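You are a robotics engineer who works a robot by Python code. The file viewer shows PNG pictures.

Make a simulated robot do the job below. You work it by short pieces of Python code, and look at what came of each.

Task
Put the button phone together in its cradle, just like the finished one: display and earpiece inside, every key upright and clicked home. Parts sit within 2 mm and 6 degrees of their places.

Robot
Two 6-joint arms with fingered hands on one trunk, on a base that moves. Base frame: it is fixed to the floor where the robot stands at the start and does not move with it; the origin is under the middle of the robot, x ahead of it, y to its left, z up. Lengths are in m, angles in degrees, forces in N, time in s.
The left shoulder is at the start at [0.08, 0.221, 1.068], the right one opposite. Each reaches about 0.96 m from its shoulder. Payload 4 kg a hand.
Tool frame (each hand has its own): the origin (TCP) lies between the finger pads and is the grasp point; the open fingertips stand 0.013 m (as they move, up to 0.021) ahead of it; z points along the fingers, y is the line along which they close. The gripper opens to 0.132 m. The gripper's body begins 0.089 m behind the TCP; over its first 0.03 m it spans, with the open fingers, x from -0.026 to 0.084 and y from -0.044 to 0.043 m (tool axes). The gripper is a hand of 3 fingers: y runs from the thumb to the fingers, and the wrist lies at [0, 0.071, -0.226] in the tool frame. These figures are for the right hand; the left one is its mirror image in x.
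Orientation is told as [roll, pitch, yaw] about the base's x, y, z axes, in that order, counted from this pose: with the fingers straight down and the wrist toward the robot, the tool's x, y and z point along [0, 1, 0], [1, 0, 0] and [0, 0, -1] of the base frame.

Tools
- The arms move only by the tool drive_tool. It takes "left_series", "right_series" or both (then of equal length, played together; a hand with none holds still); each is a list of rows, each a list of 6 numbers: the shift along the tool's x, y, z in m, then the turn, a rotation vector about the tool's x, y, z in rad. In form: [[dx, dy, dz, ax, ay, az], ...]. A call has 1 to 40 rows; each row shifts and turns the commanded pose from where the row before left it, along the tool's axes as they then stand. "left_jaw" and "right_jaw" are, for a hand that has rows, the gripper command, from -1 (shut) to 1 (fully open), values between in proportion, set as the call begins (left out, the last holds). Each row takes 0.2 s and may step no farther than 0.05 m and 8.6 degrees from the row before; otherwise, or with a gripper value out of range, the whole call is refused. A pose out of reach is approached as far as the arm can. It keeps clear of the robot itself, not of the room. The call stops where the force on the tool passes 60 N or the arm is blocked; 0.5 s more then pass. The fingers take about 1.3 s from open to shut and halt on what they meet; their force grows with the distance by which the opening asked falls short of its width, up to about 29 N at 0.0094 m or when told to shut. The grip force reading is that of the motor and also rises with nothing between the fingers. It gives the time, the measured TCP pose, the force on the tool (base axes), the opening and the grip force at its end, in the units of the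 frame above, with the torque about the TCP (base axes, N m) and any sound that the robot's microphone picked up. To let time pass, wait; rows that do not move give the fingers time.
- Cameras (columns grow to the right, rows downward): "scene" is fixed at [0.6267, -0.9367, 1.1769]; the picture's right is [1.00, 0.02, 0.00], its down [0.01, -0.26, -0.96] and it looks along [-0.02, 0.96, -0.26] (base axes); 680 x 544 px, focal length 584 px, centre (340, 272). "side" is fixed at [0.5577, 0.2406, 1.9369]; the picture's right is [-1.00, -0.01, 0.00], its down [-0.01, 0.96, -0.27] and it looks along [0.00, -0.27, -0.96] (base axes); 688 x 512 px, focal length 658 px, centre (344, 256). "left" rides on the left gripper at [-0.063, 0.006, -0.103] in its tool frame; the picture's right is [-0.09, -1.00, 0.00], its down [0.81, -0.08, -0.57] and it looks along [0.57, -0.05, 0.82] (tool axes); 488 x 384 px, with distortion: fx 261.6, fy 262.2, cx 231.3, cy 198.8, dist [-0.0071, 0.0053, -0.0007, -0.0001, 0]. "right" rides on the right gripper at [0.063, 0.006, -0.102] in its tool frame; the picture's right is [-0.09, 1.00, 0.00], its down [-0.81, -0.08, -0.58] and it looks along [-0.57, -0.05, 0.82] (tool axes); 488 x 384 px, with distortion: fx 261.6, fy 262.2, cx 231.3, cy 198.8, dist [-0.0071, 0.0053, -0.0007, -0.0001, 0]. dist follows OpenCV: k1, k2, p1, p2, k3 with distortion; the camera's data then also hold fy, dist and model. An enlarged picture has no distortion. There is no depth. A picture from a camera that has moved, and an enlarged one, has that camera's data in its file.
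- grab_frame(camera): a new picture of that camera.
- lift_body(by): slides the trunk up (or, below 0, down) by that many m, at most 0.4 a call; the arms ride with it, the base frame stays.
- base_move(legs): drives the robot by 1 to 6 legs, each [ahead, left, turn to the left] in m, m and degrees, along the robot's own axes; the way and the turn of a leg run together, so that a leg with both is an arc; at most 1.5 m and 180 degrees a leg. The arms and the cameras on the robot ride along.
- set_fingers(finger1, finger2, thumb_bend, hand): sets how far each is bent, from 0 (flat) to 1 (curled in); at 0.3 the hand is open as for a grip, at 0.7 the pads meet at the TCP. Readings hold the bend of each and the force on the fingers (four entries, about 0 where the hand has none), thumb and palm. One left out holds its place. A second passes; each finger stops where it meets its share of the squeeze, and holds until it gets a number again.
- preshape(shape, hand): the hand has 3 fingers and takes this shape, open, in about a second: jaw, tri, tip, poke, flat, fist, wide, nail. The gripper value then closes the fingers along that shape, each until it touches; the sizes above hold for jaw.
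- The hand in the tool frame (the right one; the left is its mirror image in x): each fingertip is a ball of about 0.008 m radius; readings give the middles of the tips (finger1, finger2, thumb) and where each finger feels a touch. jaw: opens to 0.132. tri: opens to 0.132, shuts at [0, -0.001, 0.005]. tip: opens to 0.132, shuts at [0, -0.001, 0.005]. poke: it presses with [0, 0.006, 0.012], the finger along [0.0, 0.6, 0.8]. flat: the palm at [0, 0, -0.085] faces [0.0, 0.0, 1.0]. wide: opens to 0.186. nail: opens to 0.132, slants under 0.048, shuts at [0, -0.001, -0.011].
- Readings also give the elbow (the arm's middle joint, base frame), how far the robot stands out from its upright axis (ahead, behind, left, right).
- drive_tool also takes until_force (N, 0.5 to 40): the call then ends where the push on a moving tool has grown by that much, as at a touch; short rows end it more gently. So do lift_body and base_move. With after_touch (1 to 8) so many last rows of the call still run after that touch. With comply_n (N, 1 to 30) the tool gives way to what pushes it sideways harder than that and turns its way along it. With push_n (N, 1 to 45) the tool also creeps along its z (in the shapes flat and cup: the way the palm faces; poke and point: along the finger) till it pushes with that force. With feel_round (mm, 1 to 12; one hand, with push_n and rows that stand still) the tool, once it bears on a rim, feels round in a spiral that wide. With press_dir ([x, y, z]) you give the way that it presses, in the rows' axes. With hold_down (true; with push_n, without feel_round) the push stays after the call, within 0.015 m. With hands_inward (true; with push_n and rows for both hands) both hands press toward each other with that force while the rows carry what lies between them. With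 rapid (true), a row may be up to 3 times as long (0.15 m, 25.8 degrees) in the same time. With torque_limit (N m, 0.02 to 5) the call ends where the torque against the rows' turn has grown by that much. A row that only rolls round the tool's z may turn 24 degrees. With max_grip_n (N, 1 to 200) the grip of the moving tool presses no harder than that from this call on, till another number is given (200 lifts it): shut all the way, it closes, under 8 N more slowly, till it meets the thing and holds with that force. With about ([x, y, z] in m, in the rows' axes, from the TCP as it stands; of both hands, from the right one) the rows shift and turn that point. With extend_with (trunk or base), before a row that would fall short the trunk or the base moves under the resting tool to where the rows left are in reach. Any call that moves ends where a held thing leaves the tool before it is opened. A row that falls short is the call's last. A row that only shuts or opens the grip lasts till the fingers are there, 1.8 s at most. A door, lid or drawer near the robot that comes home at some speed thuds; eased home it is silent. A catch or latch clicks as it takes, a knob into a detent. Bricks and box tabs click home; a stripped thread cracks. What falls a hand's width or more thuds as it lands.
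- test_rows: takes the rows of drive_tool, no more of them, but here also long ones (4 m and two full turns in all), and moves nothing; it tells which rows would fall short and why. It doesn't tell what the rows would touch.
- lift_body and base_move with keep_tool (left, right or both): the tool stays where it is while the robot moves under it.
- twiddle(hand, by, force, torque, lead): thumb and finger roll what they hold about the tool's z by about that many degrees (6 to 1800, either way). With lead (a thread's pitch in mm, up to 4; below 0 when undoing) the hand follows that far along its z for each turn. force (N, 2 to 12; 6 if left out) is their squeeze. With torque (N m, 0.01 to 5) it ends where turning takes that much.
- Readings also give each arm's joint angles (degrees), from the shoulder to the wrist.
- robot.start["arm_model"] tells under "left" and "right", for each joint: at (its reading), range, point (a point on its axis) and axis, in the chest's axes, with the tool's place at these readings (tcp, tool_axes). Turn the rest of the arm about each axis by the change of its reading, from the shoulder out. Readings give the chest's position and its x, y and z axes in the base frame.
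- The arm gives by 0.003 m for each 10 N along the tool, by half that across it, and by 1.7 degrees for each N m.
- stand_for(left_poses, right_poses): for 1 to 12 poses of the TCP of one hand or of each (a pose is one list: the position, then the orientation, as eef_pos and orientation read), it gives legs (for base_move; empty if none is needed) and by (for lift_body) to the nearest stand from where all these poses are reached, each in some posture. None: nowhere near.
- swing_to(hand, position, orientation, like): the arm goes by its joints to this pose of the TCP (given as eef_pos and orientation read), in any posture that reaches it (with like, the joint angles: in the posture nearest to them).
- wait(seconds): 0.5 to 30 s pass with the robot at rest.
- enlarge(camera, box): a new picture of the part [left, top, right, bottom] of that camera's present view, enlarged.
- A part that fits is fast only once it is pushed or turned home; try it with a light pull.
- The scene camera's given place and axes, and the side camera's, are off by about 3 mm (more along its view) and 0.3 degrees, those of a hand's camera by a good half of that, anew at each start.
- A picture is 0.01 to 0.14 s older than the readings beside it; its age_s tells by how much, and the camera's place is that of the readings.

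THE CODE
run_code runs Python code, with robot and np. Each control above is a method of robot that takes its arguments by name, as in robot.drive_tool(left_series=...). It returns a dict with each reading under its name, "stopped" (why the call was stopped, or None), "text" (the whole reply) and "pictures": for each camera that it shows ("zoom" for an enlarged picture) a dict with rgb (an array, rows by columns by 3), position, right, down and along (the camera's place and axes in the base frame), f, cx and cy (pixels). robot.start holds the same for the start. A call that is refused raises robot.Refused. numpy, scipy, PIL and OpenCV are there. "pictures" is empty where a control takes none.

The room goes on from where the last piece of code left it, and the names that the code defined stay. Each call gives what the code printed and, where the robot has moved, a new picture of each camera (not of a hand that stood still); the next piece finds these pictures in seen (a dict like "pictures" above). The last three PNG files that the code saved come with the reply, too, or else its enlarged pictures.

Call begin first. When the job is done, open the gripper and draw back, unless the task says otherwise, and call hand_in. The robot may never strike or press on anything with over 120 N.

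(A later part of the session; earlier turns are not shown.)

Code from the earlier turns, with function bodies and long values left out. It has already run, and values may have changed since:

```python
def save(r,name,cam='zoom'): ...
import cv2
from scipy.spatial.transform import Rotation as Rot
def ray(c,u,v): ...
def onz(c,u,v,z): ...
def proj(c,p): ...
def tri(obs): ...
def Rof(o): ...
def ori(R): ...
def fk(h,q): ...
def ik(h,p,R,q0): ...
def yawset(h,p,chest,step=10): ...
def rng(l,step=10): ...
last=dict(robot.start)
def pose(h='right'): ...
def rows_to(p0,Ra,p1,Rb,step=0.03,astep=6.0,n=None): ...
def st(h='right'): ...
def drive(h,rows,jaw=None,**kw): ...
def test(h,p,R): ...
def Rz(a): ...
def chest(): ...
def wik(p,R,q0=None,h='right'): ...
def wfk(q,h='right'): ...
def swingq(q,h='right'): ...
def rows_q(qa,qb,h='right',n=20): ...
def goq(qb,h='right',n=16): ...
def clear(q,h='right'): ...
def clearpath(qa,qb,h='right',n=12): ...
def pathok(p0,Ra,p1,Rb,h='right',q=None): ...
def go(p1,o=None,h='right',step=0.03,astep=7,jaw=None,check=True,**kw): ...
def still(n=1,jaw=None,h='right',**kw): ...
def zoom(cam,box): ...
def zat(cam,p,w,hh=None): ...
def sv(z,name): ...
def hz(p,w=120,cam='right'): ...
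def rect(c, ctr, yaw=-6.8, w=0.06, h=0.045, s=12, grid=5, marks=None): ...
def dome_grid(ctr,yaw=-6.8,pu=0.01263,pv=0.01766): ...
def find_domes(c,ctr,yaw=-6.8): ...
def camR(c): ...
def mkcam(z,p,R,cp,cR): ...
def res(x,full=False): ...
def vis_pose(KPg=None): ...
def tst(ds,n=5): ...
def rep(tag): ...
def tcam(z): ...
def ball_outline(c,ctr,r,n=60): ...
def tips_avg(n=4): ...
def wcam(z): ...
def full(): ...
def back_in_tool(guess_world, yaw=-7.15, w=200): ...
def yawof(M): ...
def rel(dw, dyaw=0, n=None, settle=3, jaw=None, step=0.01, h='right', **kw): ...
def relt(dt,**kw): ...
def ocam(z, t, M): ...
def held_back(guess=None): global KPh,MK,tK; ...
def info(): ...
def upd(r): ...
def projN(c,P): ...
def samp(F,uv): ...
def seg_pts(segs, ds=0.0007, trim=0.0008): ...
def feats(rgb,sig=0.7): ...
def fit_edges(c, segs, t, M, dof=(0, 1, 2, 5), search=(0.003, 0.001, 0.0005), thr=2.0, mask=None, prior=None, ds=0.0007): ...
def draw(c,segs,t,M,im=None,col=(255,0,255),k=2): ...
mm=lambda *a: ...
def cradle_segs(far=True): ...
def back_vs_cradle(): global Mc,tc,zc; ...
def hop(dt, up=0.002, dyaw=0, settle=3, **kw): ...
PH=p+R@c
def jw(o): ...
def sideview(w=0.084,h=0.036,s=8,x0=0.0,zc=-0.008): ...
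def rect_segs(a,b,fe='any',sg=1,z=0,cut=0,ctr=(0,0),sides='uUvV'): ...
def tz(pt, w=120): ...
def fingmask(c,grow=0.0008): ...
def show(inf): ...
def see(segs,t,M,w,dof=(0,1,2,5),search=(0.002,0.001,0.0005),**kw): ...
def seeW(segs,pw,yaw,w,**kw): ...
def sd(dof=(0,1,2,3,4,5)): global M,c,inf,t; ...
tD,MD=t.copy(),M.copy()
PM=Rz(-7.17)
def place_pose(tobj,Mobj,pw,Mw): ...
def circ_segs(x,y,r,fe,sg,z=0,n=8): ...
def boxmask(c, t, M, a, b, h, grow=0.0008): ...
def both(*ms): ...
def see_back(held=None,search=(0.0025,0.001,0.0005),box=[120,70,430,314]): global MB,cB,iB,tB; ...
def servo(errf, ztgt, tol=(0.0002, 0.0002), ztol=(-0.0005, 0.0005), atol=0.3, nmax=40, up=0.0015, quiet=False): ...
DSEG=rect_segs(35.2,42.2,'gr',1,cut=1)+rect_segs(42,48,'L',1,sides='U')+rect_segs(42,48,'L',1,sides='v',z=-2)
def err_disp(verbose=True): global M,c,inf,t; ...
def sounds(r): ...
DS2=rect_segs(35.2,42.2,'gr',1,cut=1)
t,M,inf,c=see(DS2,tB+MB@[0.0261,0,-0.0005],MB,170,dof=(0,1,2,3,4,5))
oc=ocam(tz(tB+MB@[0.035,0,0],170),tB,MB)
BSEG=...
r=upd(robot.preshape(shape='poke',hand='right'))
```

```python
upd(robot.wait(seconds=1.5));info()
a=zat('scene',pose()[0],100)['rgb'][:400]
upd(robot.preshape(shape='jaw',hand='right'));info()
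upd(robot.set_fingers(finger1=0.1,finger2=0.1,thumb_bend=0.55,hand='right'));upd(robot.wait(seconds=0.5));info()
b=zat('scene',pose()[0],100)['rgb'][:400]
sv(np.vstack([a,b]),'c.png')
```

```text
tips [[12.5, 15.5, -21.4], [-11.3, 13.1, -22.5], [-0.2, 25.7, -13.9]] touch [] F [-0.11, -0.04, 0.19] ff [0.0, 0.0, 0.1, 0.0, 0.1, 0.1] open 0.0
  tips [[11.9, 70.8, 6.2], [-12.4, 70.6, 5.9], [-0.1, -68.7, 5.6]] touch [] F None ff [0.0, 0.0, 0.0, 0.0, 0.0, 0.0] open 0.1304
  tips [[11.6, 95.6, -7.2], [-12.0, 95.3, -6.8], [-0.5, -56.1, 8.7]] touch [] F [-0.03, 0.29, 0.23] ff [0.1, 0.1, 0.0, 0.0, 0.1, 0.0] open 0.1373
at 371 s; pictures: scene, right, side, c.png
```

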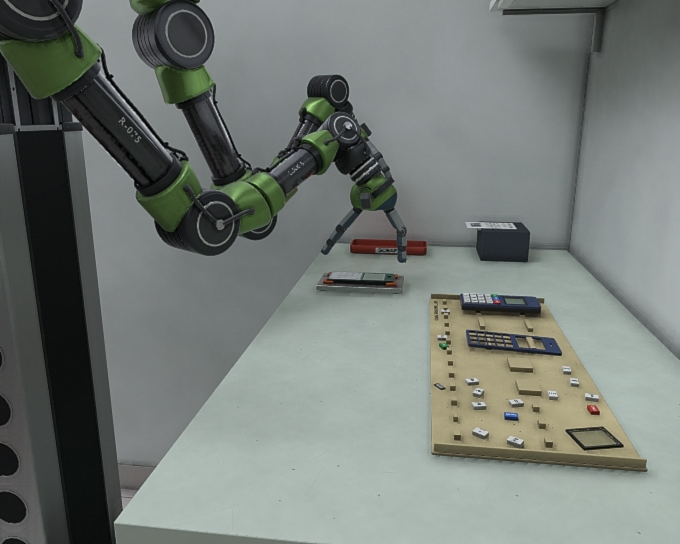

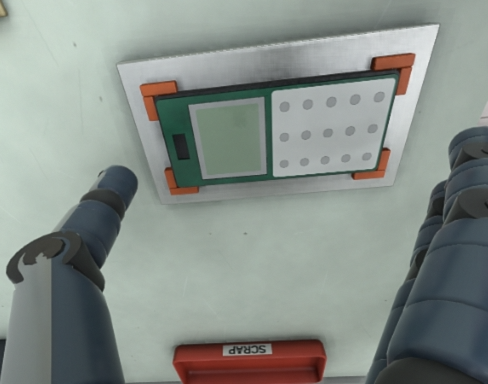

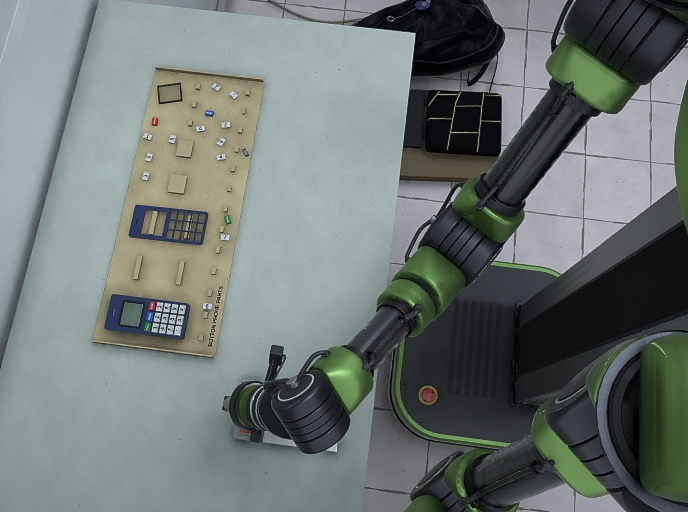

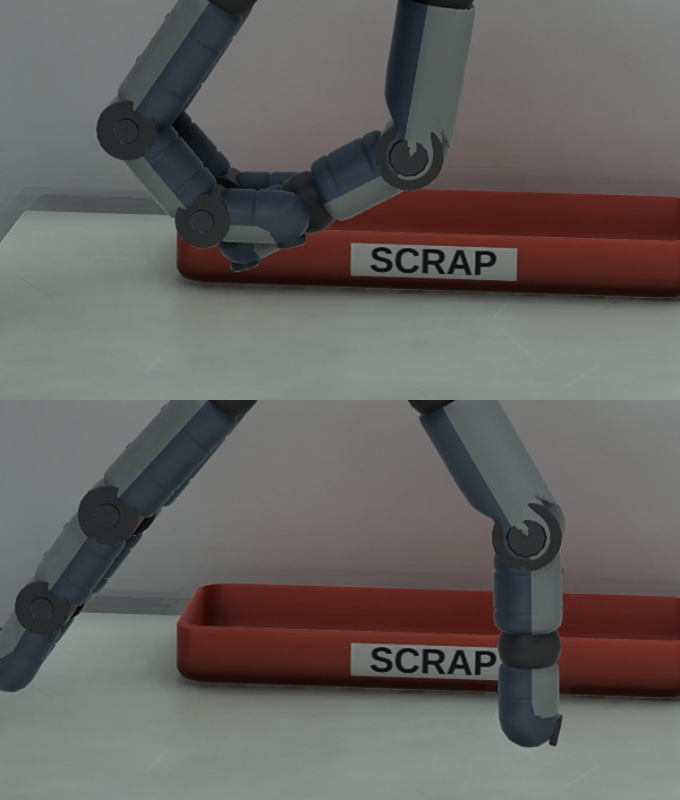

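```python
def thumb_tip(): return np.array(last['right_fingertips'][2])+[0,0,0.0092]
def thumb_to(uv,hgt,yaw=172.85):
    R=Rof([0,0,yaw]);T=thumb_tip();T[0]=0
    return go(PH+PM@[uv[0],uv[1],hgt]-R@T,R,step=0.015)
def thumb_err(uv,seef):
    tB_,MB_=seef();T=thumb_tip();T[0]=0;return MB_.T@(T-tB_)-[uv[0],uv[1],0]
thumb_to((0.0259,0),0.006);still(3)
e=thumb_err((0.0259,0),lambda:see_back(box=[60,60,370,304]));print(e*1000,iB['inl'])
r=rel([0,0,-0.012],step=0.001,settle=0,until_force=6);print(sounds(r),r['right_force'])
r=still(4);print(sounds(r));info()
e=thumb_err((0.0259,0),lambda:see_back(box=[60,60,370,304]));print(e*1000,iB['inl'])
r=rel([0,0,0.02],step=0.005);print(sounds(r))
sv(zat('scene',PH,100),'c.png')
```

```text
[-6.6103  0.5993  5.6871] 588
STOPPED stopped in row 12 (right hand): the force on the tool changed by as much as was asked; the commanded pose now lies on the row's line, as far along as the tool got
['heard: snap', "stopped in row 12 (right hand): the force on the tool changed by as much as was asked; the commanded pose now lies on the row's line, as far along as the tool got"] [0.3, 0.4, 1.6]
[]
  tips [[11.6, 95.6, -7.2], [-12.0, 95.3, -6.8], [0.2, -46.7, 6.3]] touch [None, None, [2.0, -52.8, 17.2]] F [-0.17, 0.51, 1.09] ff [0.0, 0.0, 0.0, 0.0, 1.1, 0.0] open 0.1281
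[-6.8416 -0.0207  1.0271] 587
[]
at 379 s; pictures: scene, right, side, c.png
```

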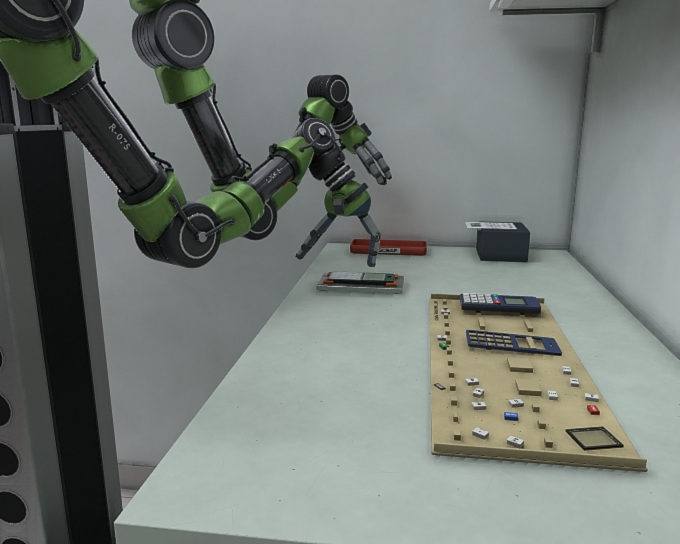

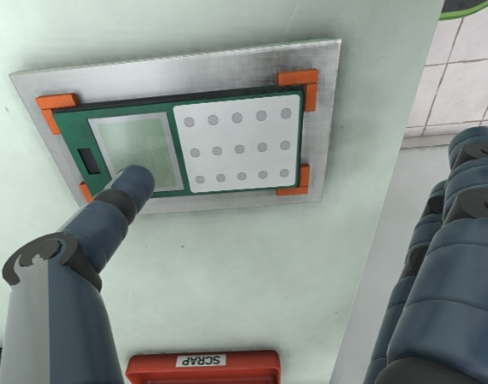

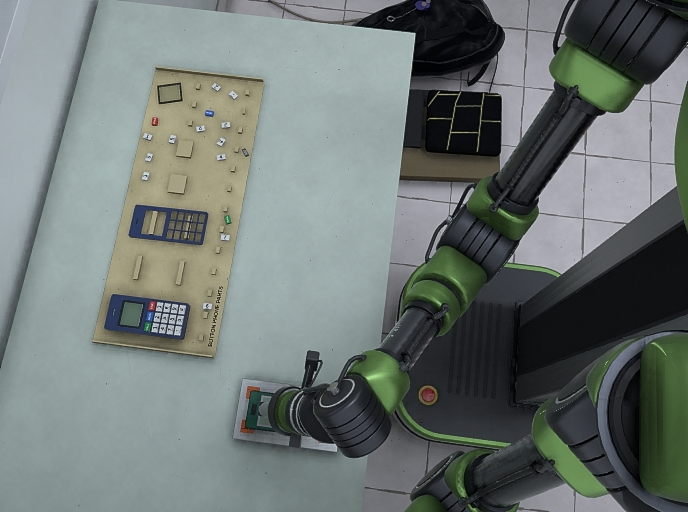

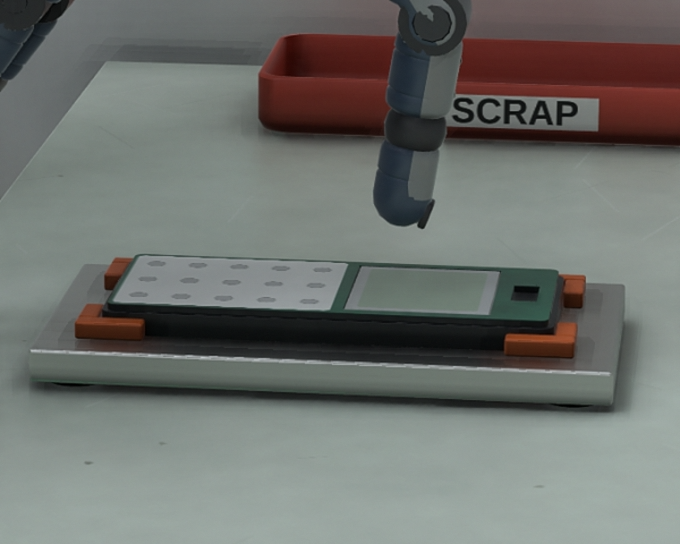

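```python
upd(robot.preshape(shape='jaw',hand='right'))
go(PH+PM@[0.026,-0.02,0.035],172.85);still(3)
see_back(box=[90,70,400,314])
t,M,inf,c=see(DS2,tB+MB@[0.0261,0,-0.0005],MB,170,dof=(0,1,2,3,4,5));print((MB.T@(t-tB)*1000).round(2),np.degrees(Rot.from_matrix(MB.T@M).as_rotvec()),show(inf))
oc=ocam(tz(tB+MB@[0.035,0,0],170),tB,MB)
sv(rect(oc,[0.034,0,-0.0001],yaw=0,w=0.07,h=0.062,s=11),'a.png')
go([0.72,0.0,0.93],165,jaw=0.2);go([0.738,-0.262,0.89],150);still(3)
EAR=np.array([0.739,-0.257,0.847])
z=wcam(hz(EAR,110));sv(rect(z,EAR,yaw=-7.15,w=0.06,h=0.06,s=13),'b.png');sv(zat('scene',EAR,100),'c.png')
```

```text
[25.88  0.39 -0.71] [-0.053  -0.2581 -0.061 ] {'n': 200, 'N': 200, 'med': 0.11, 'inl': 200, 'per': {0: (0.0, 55), 1: (-0.0, 55), 2: (0.0, 45), 3: (0.01, 45)}}
at 386 s; pictures: scene, right, side, a.png, b.png, c.png
```

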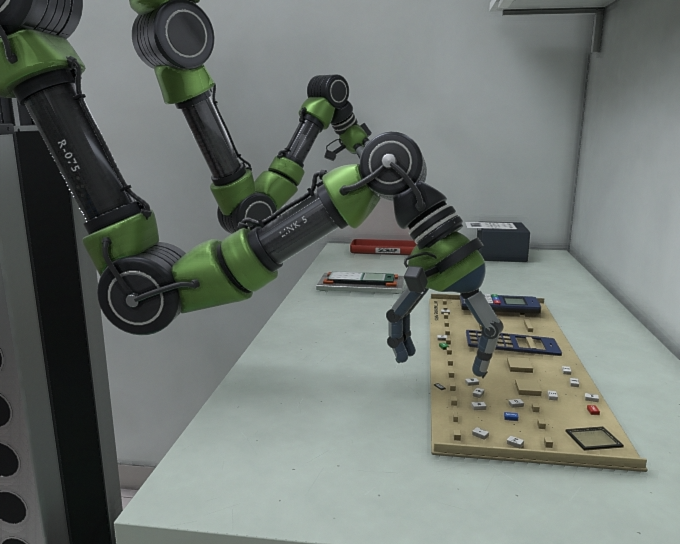

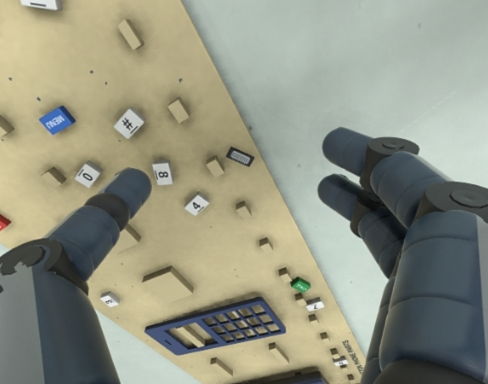

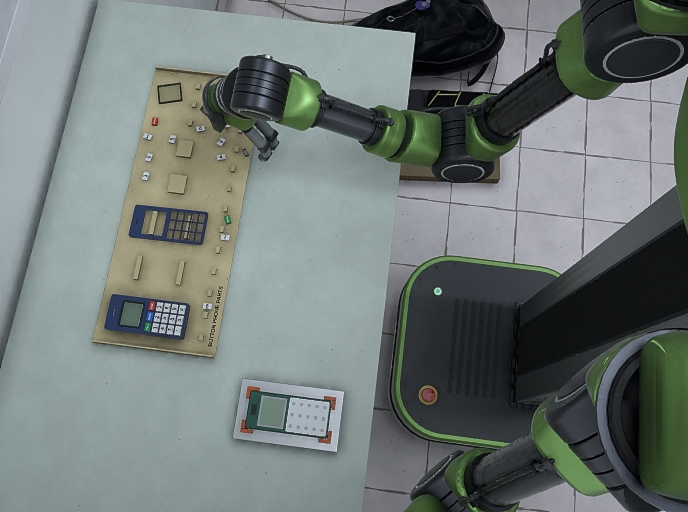

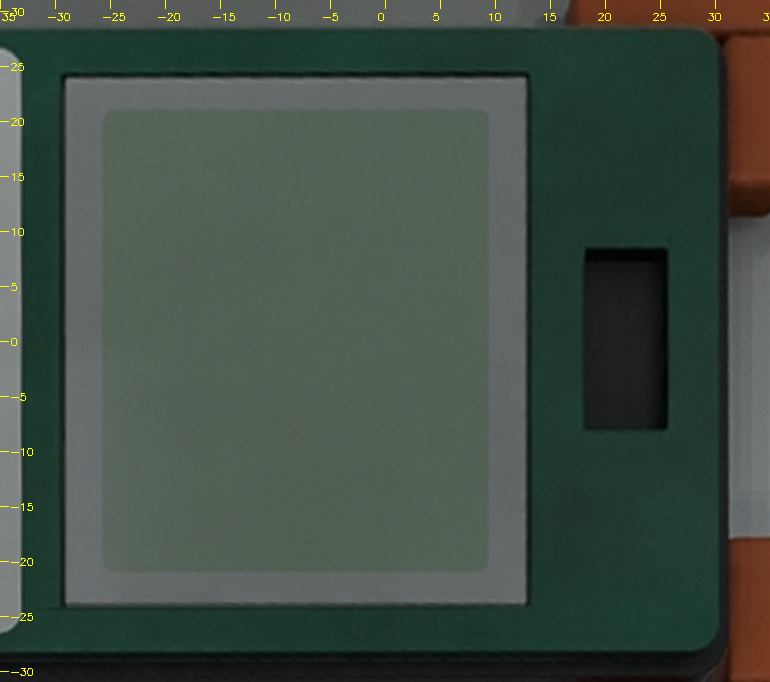

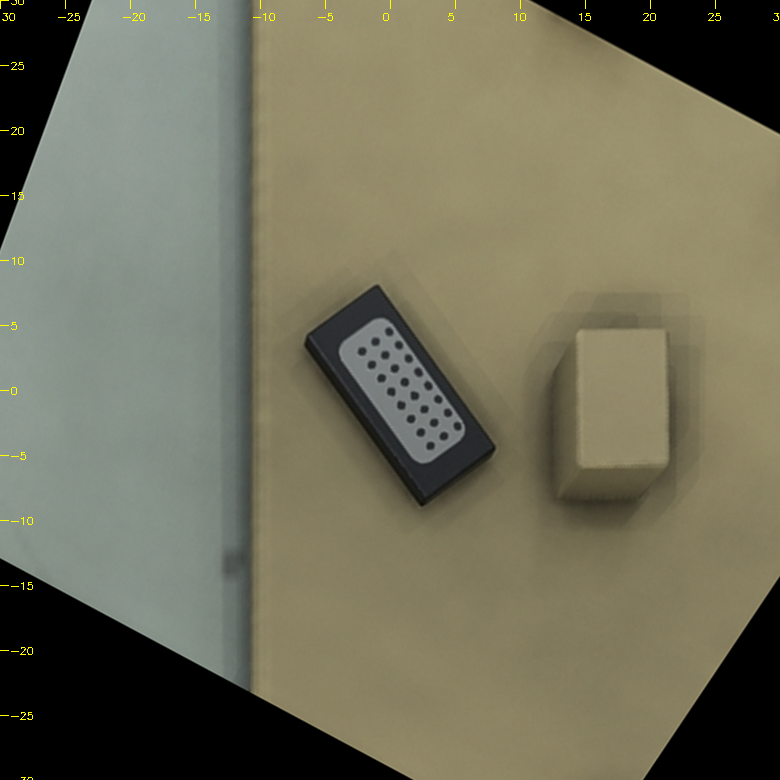

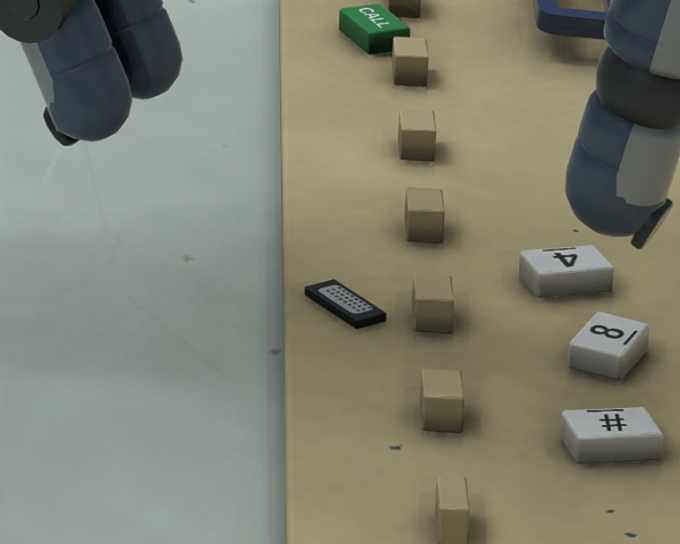

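```python
# part frames: x = across the short side (the phone's long axis when fitted), y = along the long side, origin on top
ESEG=rect_segs(4.55,11.75,'L',1,cut=1.2)+rect_segs(7,15.8,'L',-1,sides='UV')
def box_sil(c,t,M,a,b,h,fe='any',sg=1):
    # silhouette edges of a box: top edge where the side faces away, bottom edge where it faces the camera
    o=M.T@(c['position']-t);S_=[]
    for sd_,vis in (('u',o[0]<-a/2000),('U',o[0]>a/2000),('v',o[1]<-b/2000),('V',o[1]>b/2000)):
        S_+=rect_segs(a,b,fe,sg,z=-h if vis else 0,sides=sd_)
    return S_
def see_ear(t,M,dof=(0,1,2,5),search=(0.002,0.001,0.0005),**kw):
    c=tz(t,84);segs=rect_segs(4.55,11.75,'L',1,cut=0.6)+box_sil(c,t,M,7,15.8,2,'L',-1)
    t,M,inf=fit_edges(c,segs,t,M,dof=dof,search=search,mask=fingmask(c,0.0005),ds=0.0004,thr=6,**kw);return t,M,inf,c,segs
upd(robot.preshape(shape='nail',hand='right'));still(3,jaw=jw(0.030),max_grip_n=200)
p,R=pose();t,M,inf,c,segs=see_ear(R.T@(EAR+Rz(-7.15)@[0.001,-0.0004,0]-p),R.T@Rz(29.1),dof=(0,1,5));print(show(inf))
EAR=p+R@t;ey=yawof(R@M);print(EAR,ey)
Rt=Rof([0,0,ey+90]);go(EAR-Rt@[-0.0064,-0.002,0.012],Rt);still(3)
p,R=pose();t,M,inf,c,segs=see_ear(R.T@(EAR-p),R.T@Rz(ey));print(t*1000,yawof(R@M),show(inf),p+R@t);st()
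sv(draw(c,segs,t,M),'a.png')
```

```text
{'n': 148, 'N': 148, 'med': 0.72, 'inl': 74, 'per': {0: (0.33, 22), 1: (-0.01, 22), 2: (-0.23, 4), 3: (-0.02, 4), 4: (-0.02, 35), 5: (-0.33, 35), 6: (-0.16, 13), 7: (-0.01, 13)}}
[ 0.7401 -0.2571  0.847 ] 28.763311643688574
[-6.328  -2.6484 13.7686] 28.71285847650628 {'n': 148, 'N': 148, 'med': 0.35, 'inl': 87, 'per': {0: (0.35, 22), 1: (-0.01, 22), 2: (-0.03, 4), 3: (-0.08, 4), 4: (-0.02, 35), 5: (-0.34, 35), 6: (0.03, 13), 7: (0.03, 13)}} [ 0.7394 -0.2563  0.8459]
t=392.1 right pos [0.7326, -0.257, 0.8597] ori [0.2, 0.0, 118.6] F [0.0, 0.8, 0.0] open 0.0305 grip 0.1 q [-9.3, 16.0, 0.0, 101.0, -35.4, -95.2, -126.7] stopped None
at 392 s; pictures: scene, right, side, a.png
```

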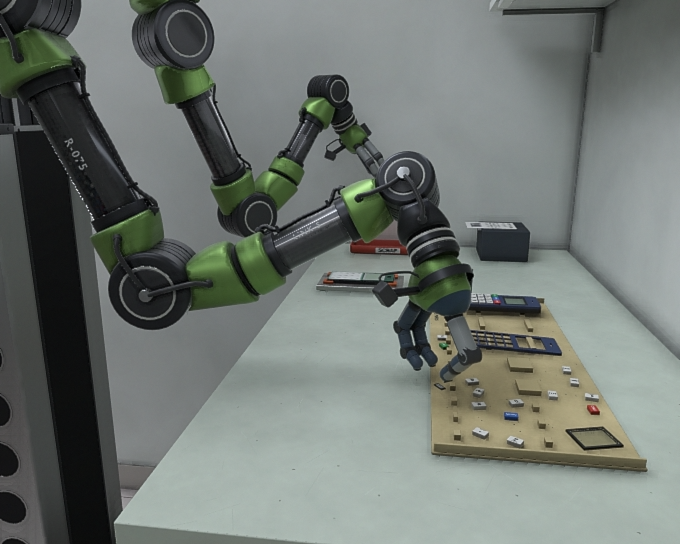

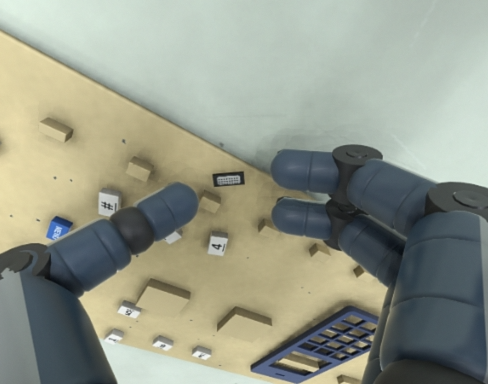

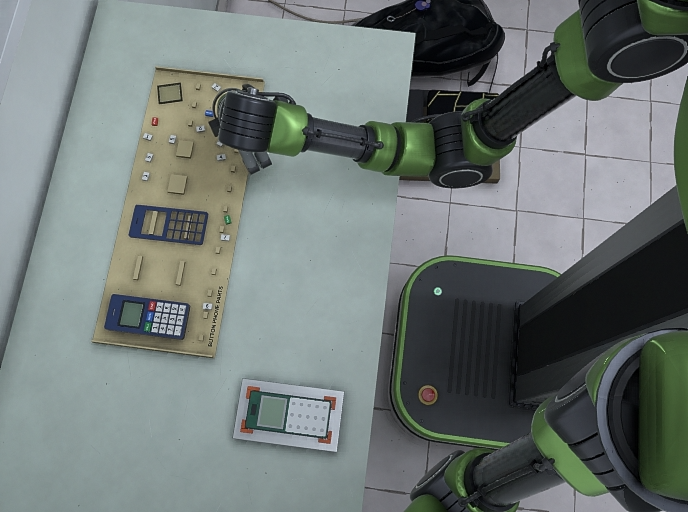

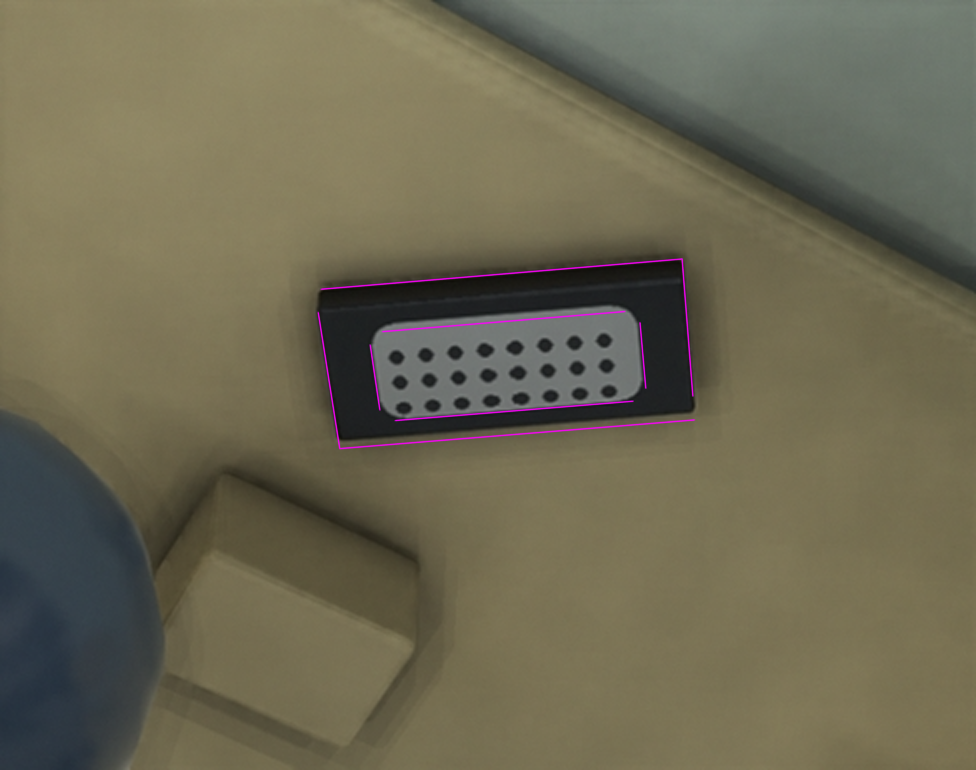

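```python
sv(rect(ocam(c,t,M),[0,0,0],yaw=0,w=0.012,h=0.02,s=30,grid=2),'b.png')
rel([0,0,0.04]);go([0.85,-0.05,0.91],160)
FE=np.array([0.9421,0.0393,0.8635])
go(FE+[0,0.012,0.012]+Rof([0,0,172.85])@[0,0.002,0],172.85,step=0.015);still(3);st()
c2=wcam(hz(FE,84));sv(rect(c2,FE,yaw=-7.15,w=0.02,h=0.024,s=30,grid=2),'a.png')
```

```text
t=399.7 right pos [0.9406, 0.0541, 0.873] ori [0.0, -0.2, 172.7] F [0.2, 0.0, -0.4] open 0.0306 grip 0.1 q [-30.5, 64.3, 0.0, 17.9, -25.5, -49.3, -138.3] stopped None
at 400 s; pictures: scene, right, side, b.png, a.png
```

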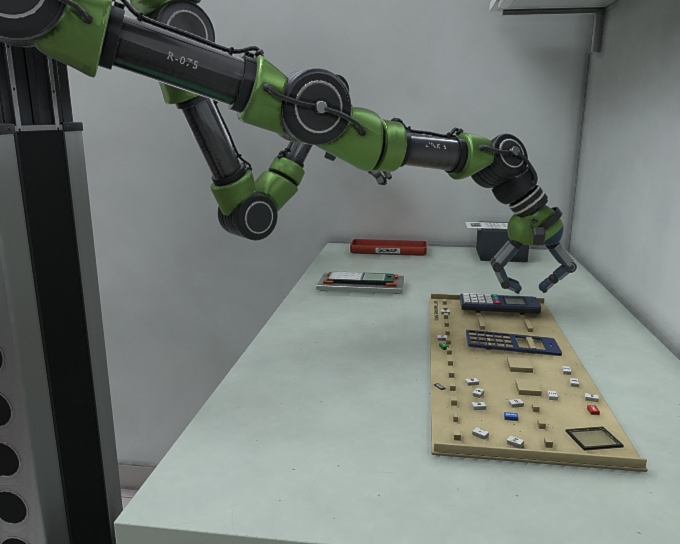

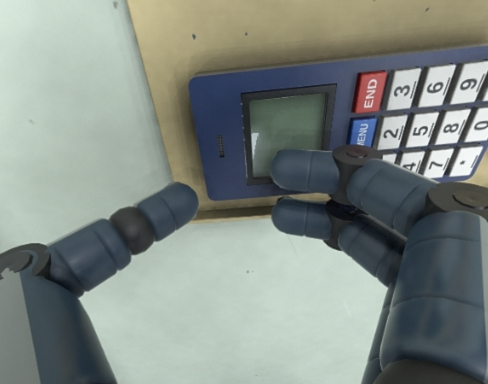

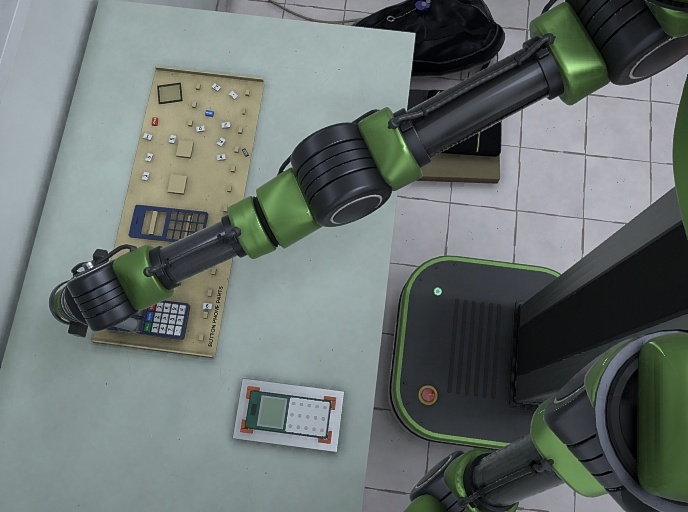

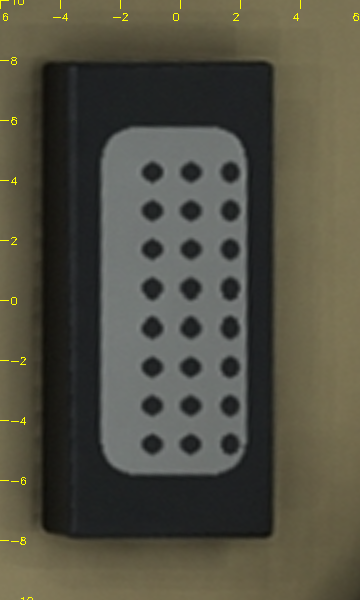

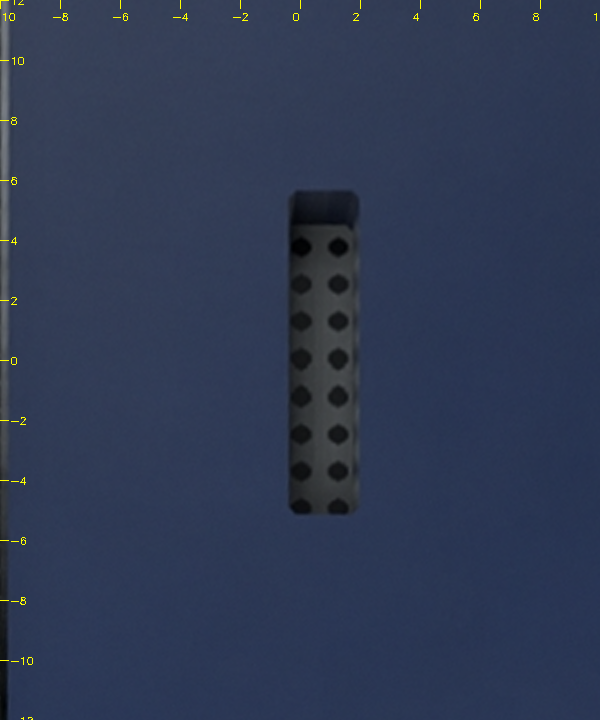

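```python
def see_ear(t,M,dof=(0,1,2,5),search=(0.002,0.001,0.0005),**kw):
    c=tz(t,84);segs=rect_segs(4.87,11.6,'L',1,cut=0.6,sides='uvV')+box_sil(c,t,M,6.75,15.8,1.9,'L',-1)
    t,M,inf=fit_edges(c,segs,t,M,dof=dof,search=search,mask=fingmask(c,0.0005),ds=0.0004,thr=6,**kw);return t,M,inf,c,segs
rel([-0.03,-0.01,0.03]);go([0.80,-0.15,0.91],140)
still(3,jaw=jw(0.012))
Rt=Rof([0,0,ey+90]);go(EAR-Rt@[-0.0064,-0.002,0.03],Rt);go(EAR-Rt@[-0.0064,-0.002,0.012],Rt);still(3)
def look_ear(dof=(0,1,2,5),world=True,pr=True):
    global t,M,inf,c,segs
    p,R=pose()
    if world: t,M=R.T@(EAR-p),R.T@Rz(ey)
    t,M,inf,c,segs=see_ear(t,M,dof=dof)
    if pr:print('ear',(t*1000).round(2),'x',M[:,0].round(3),'n',M[:,2].round(3),inf['inl'],inf['n'],(p+R@t).round(4))
look_ear();print(show(inf))
relt(t-[-0.0064,-0.002,0.0015],step=0.004,until_force=2);look_ear();info()
sv(draw(c,segs,t,M),'a.png');sv(zat('scene',EAR,100),'c.png')
```

```text
ear [-7.91 -1.98 14.71] x [-1.     0.007 -0.003] n [ 0.003  0.002 -1.   ] 103 111 [ 0.7403 -0.2562  0.8444]
{'n': 111, 'N': 125, 'med': 0.17, 'inl': 103, 'per': {0: (0.04, 21), 1: (0.0, 5), 2: (0.18, 5), 3: (-0.02, 34), 4: (-0.0, 34), 5: (0.01, 9), 6: (0.26, 3)}}
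ear [-7.2  -0.79  1.97] x [-1.     0.006 -0.003] n [ 0.003  0.002 -1.   ] 103 103 [ 0.742  -0.2564  0.8451]
  tips [[11.9, 13.8, -11.5], [-11.6, 13.6, -11.8], [-0.3, -14.7, -11.7]] touch [] F [-0.09, -0.12, -0.27] ff [0.1, 0.0, 0.0, 0.1, 0.0, 0.0] open 0.0121
at 410 s; pictures: scene, right, side, a.png, c.png
```

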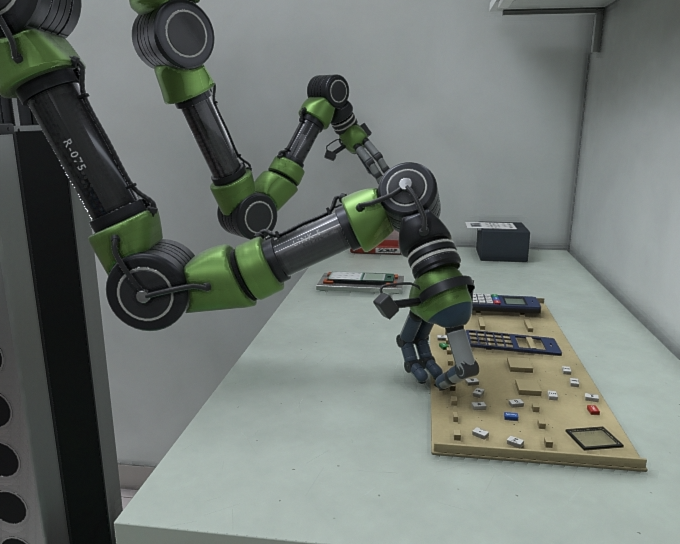

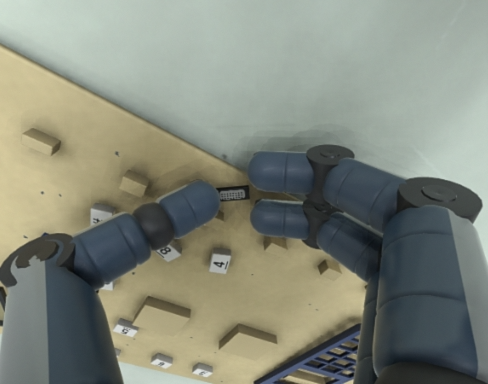

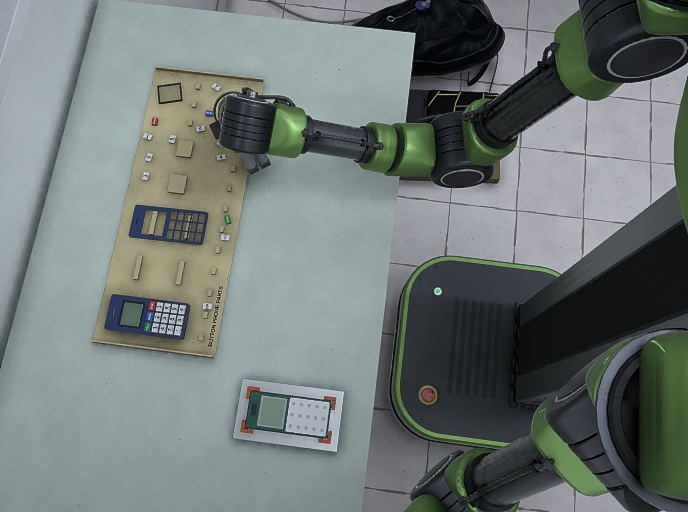

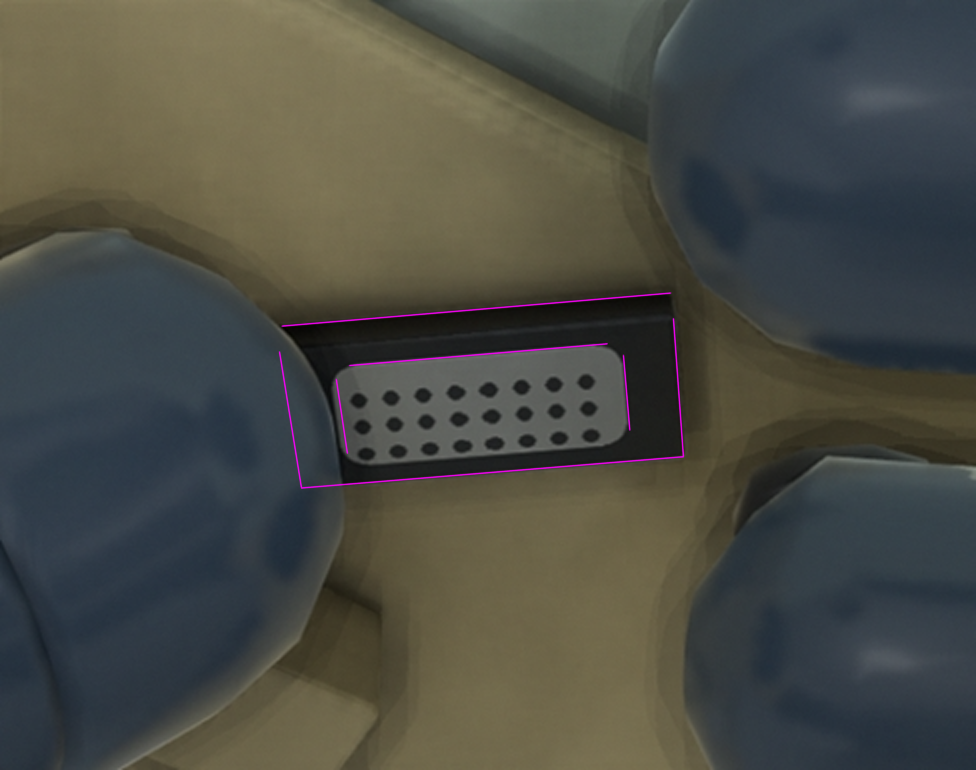

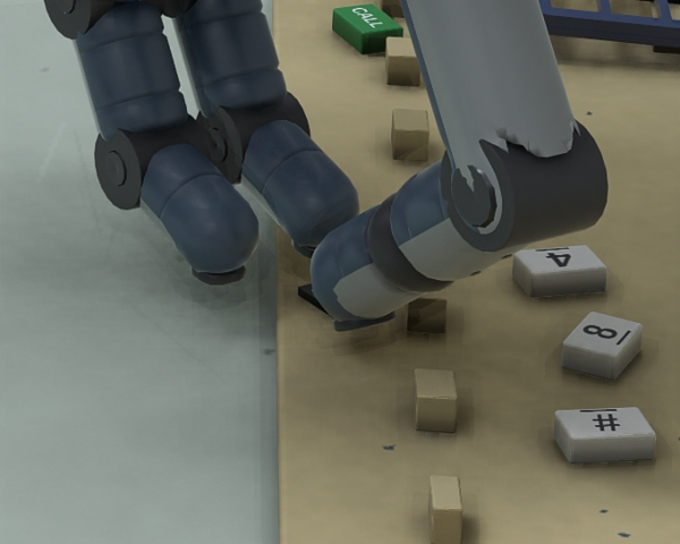

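```python
relt([-0.0003,0.001,0.0015]);look_ear()
r=rel([0,0,-0.006],step=0.0005,settle=0,until_force=1.5);still(3);info();look_ear()
sv(draw(c,segs,t,M),'a.png');sv(zat('scene',EAR,100),'c.png')
```

```text
ear [-7.85 -1.88  0.54] x [-1.     0.005 -0.003] n [ 0.003  0.002 -1.   ] 89 95 [ 0.7413 -0.2549  0.843 ]
STOPPED stopped in row 10 (right hand): the force on the tool changed by as much as was asked; the commanded pose now lies on the row's line, as far along as the tool got
  tips [[11.9, 13.8, -11.5], [-11.6, 13.6, -11.8], [-0.3, -14.7, -11.7]] touch [None, None, [-1.7, -12.6, -1.6]] F [-0.33, 0.85, 0.98] ff [0.0, 0.0, 0.1, 0.0, 0.6, 0.1] open 0.0122
ear [-5.83 -0.23 -1.4 ] x [-1.     0.006 -0.003] n [ 0.003  0.002 -1.   ] 103 103 [ 0.74   -0.2561  0.8445]
at 414 s; pictures: scene, right, side, a.png, c.png
```

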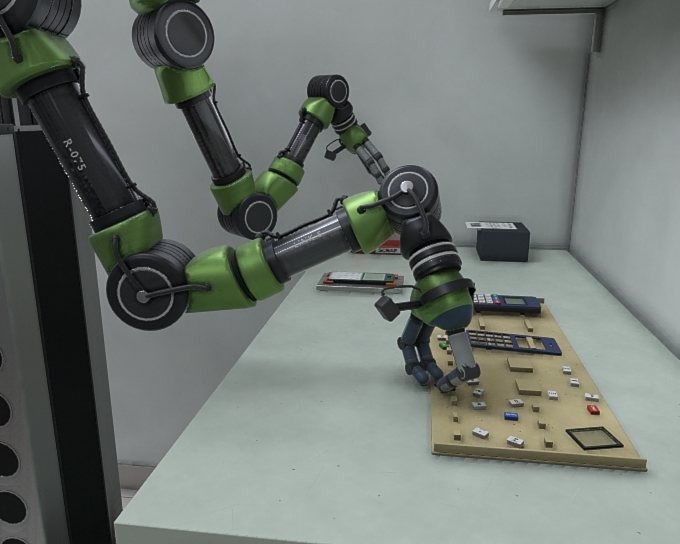

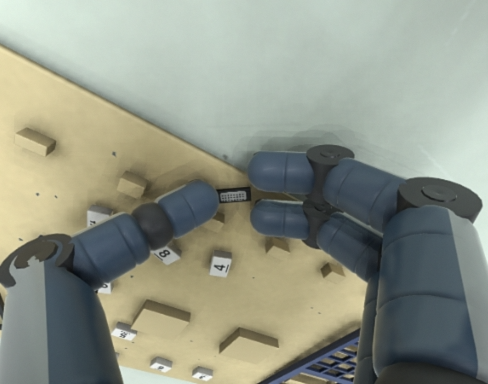

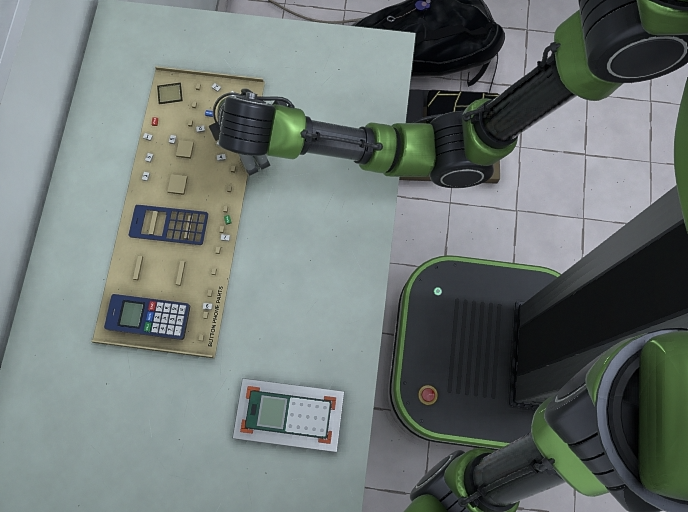

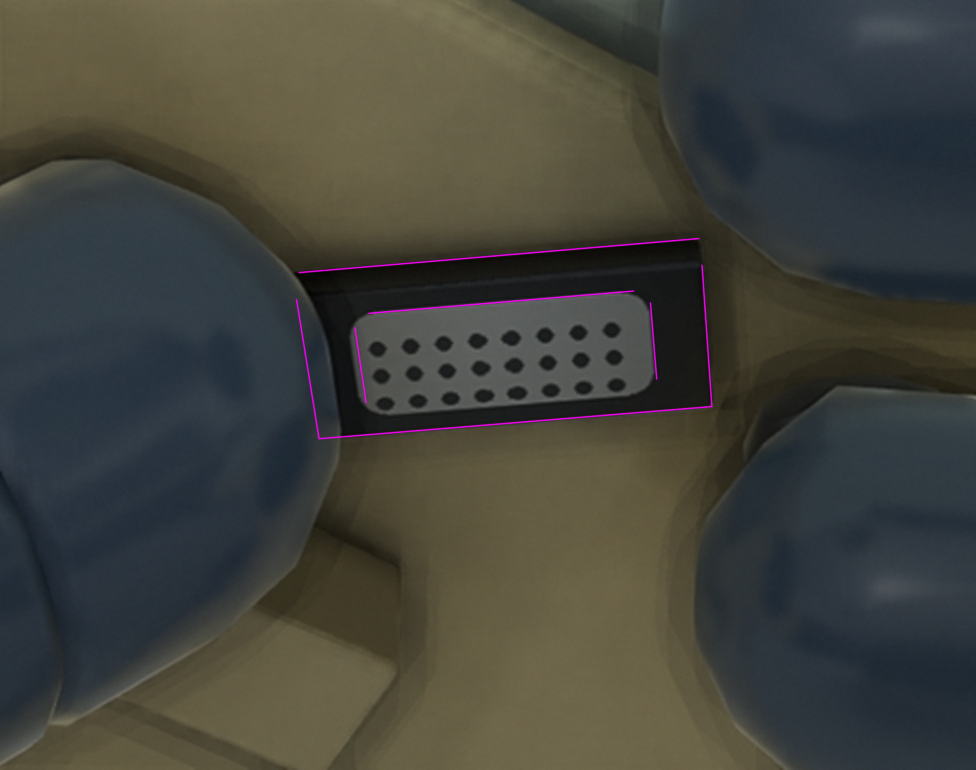

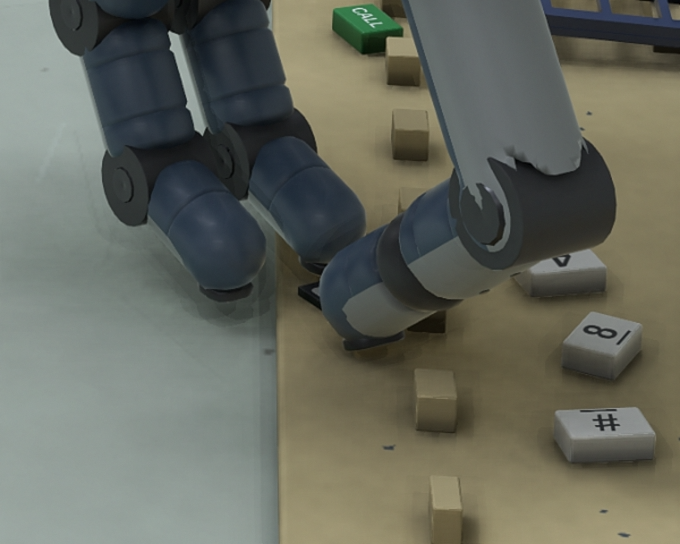

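```python
def see_ear(t,M,dof=(0,1,2,5),search=(0.002,0.001,0.0005),**kw):
    c=tz(t,84);segs=rect_segs(4.78,11.55,'L',1,cut=0.6,sides='uvV')+box_sil(c,t,M,6.62,15.5,1.9,'L',-1)
    t,M,inf=fit_edges(c,segs,t,M,dof=dof,search=search,mask=fingmask(c,0.0005),ds=0.0004,thr=6,**kw);return t,M,inf,c,segs
EAR=np.array([0.7405,-0.2562,0.8462]);look_ear()
drive('right',[[0,0,-0.002,0,0,0],[0.0018,0.0012,0,np.radians(3),0,0]]+[[0]*6]*3);look_ear()
tgt=np.array([-0.0064,-0.0015])
for i in range(6):
    r=rel([0,0,-0.005],step=0.0005,settle=0,until_force=2.0);still(3);look_ear();info()
    d=t[:2]-tgt
    if abs(d[0])<0.0005 and abs(d[1])<0.0008:break
    drive('right',[[0,0,-0.0015,0,0,0],[d[0]*.7,d[1]*.7,0,0,0,0]])
sv(draw(c,segs,t,M),'a.png');sv(zat('scene',EAR,100),'c.png')
```

```text
ear [-4.74 -0.12 -2.99] x [-1.     0.007 -0.003] n [ 0.003  0.002 -1.   ] 97 101 [ 0.739  -0.2565  0.8461]
ear [-6.88 -1.95 -2.52] x [-1.     0.004 -0.002] n [ 0.002 -0.056 -0.998] 86 90 [ 0.7405 -0.256   0.8453]
STOPPED stopped in row 7 (right hand): the force on the tool changed by as much as was asked; the commanded pose now lies on the row's line, as far along as the tool got
ear [-7.44 -2.75 -3.25] x [-1.     0.004 -0.002] n [ 0.002 -0.056 -0.998] 80 84 [ 0.7413 -0.2558  0.8455]
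  tips [[11.9, 13.8, -11.5], [-11.6, 13.6, -11.8], [-0.3, -14.7, -11.7]] touch [] F [-0.11, 0.09, 0.17] ff [0.0, 0.1, 0.1, 0.0, 0.0, 0.1] open 0.0123
STOPPED stopped in row 7 (right hand): the force on the tool changed by as much as was asked; the commanded pose now lies on the row's line, as far along as the tool got
ear [-6.72 -2.52 -3.69] x [-1.     0.003 -0.002] n [ 0.002 -0.056 -0.998] 82 86 [ 0.7404 -0.257   0.8459]
  tips [[11.9, 13.8, -11.5], [-11.6, 13.6, -11.8], [-0.3, -14.8, -12.4]] touch [None, [-11.8, 14.0, -2.8], [0.0, -12.5, -1.8]] F [-0.02, -0.25, 2.33] ff [0.0, 0.5, 0.0, 0.1, 1.8, 0.1] open 0.0121
STOPPED stopped in row 6 (right hand): the force on the tool changed by as much as was asked; the commanded pose now lies on the row's line, as far along as the tool got
ear [-5.46  0.21 -4.02] x [-1.     0.006 -0.002] n [ 0.002 -0.056 -0.998] 100 108 [ 0.7395 -0.2571  0.8457]
  tips [[11.9, 13.8, -11.5], [-11.6, 14.5, -11.3], [0.0, -15.1, -11.9]] touch [None, [-12.2, 14.2, -3.4], None] F [-0.25, -0.29, 0.49] ff [0.1, 0.7, 0.1, 0.0, 0.0, 0.0] open 0.0123
STOPPED stopped in row 7 (right hand): the force on the tool changed by as much as was asked; the commanded pose now lies on the row's line, as far along as the tool got
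ear [-6.78 -1.74 -3.54] x [-1.     0.004 -0.002] n [ 0.002 -0.056 -0.998] 90 94 [ 0.7399 -0.2557  0.8453]
  tips [[11.9, 13.8, -11.5], [-12.1, 14.6, -11.1], [0.0, -15.1, -11.9]] touch [] F [-0.03, 0.31, 0.8] ff [0.0, 0.0, 0.1, 0.0, 0.1, 0.0] open 0.0131
at 428 s; pictures: scene, right, side, a.png, c.png
```

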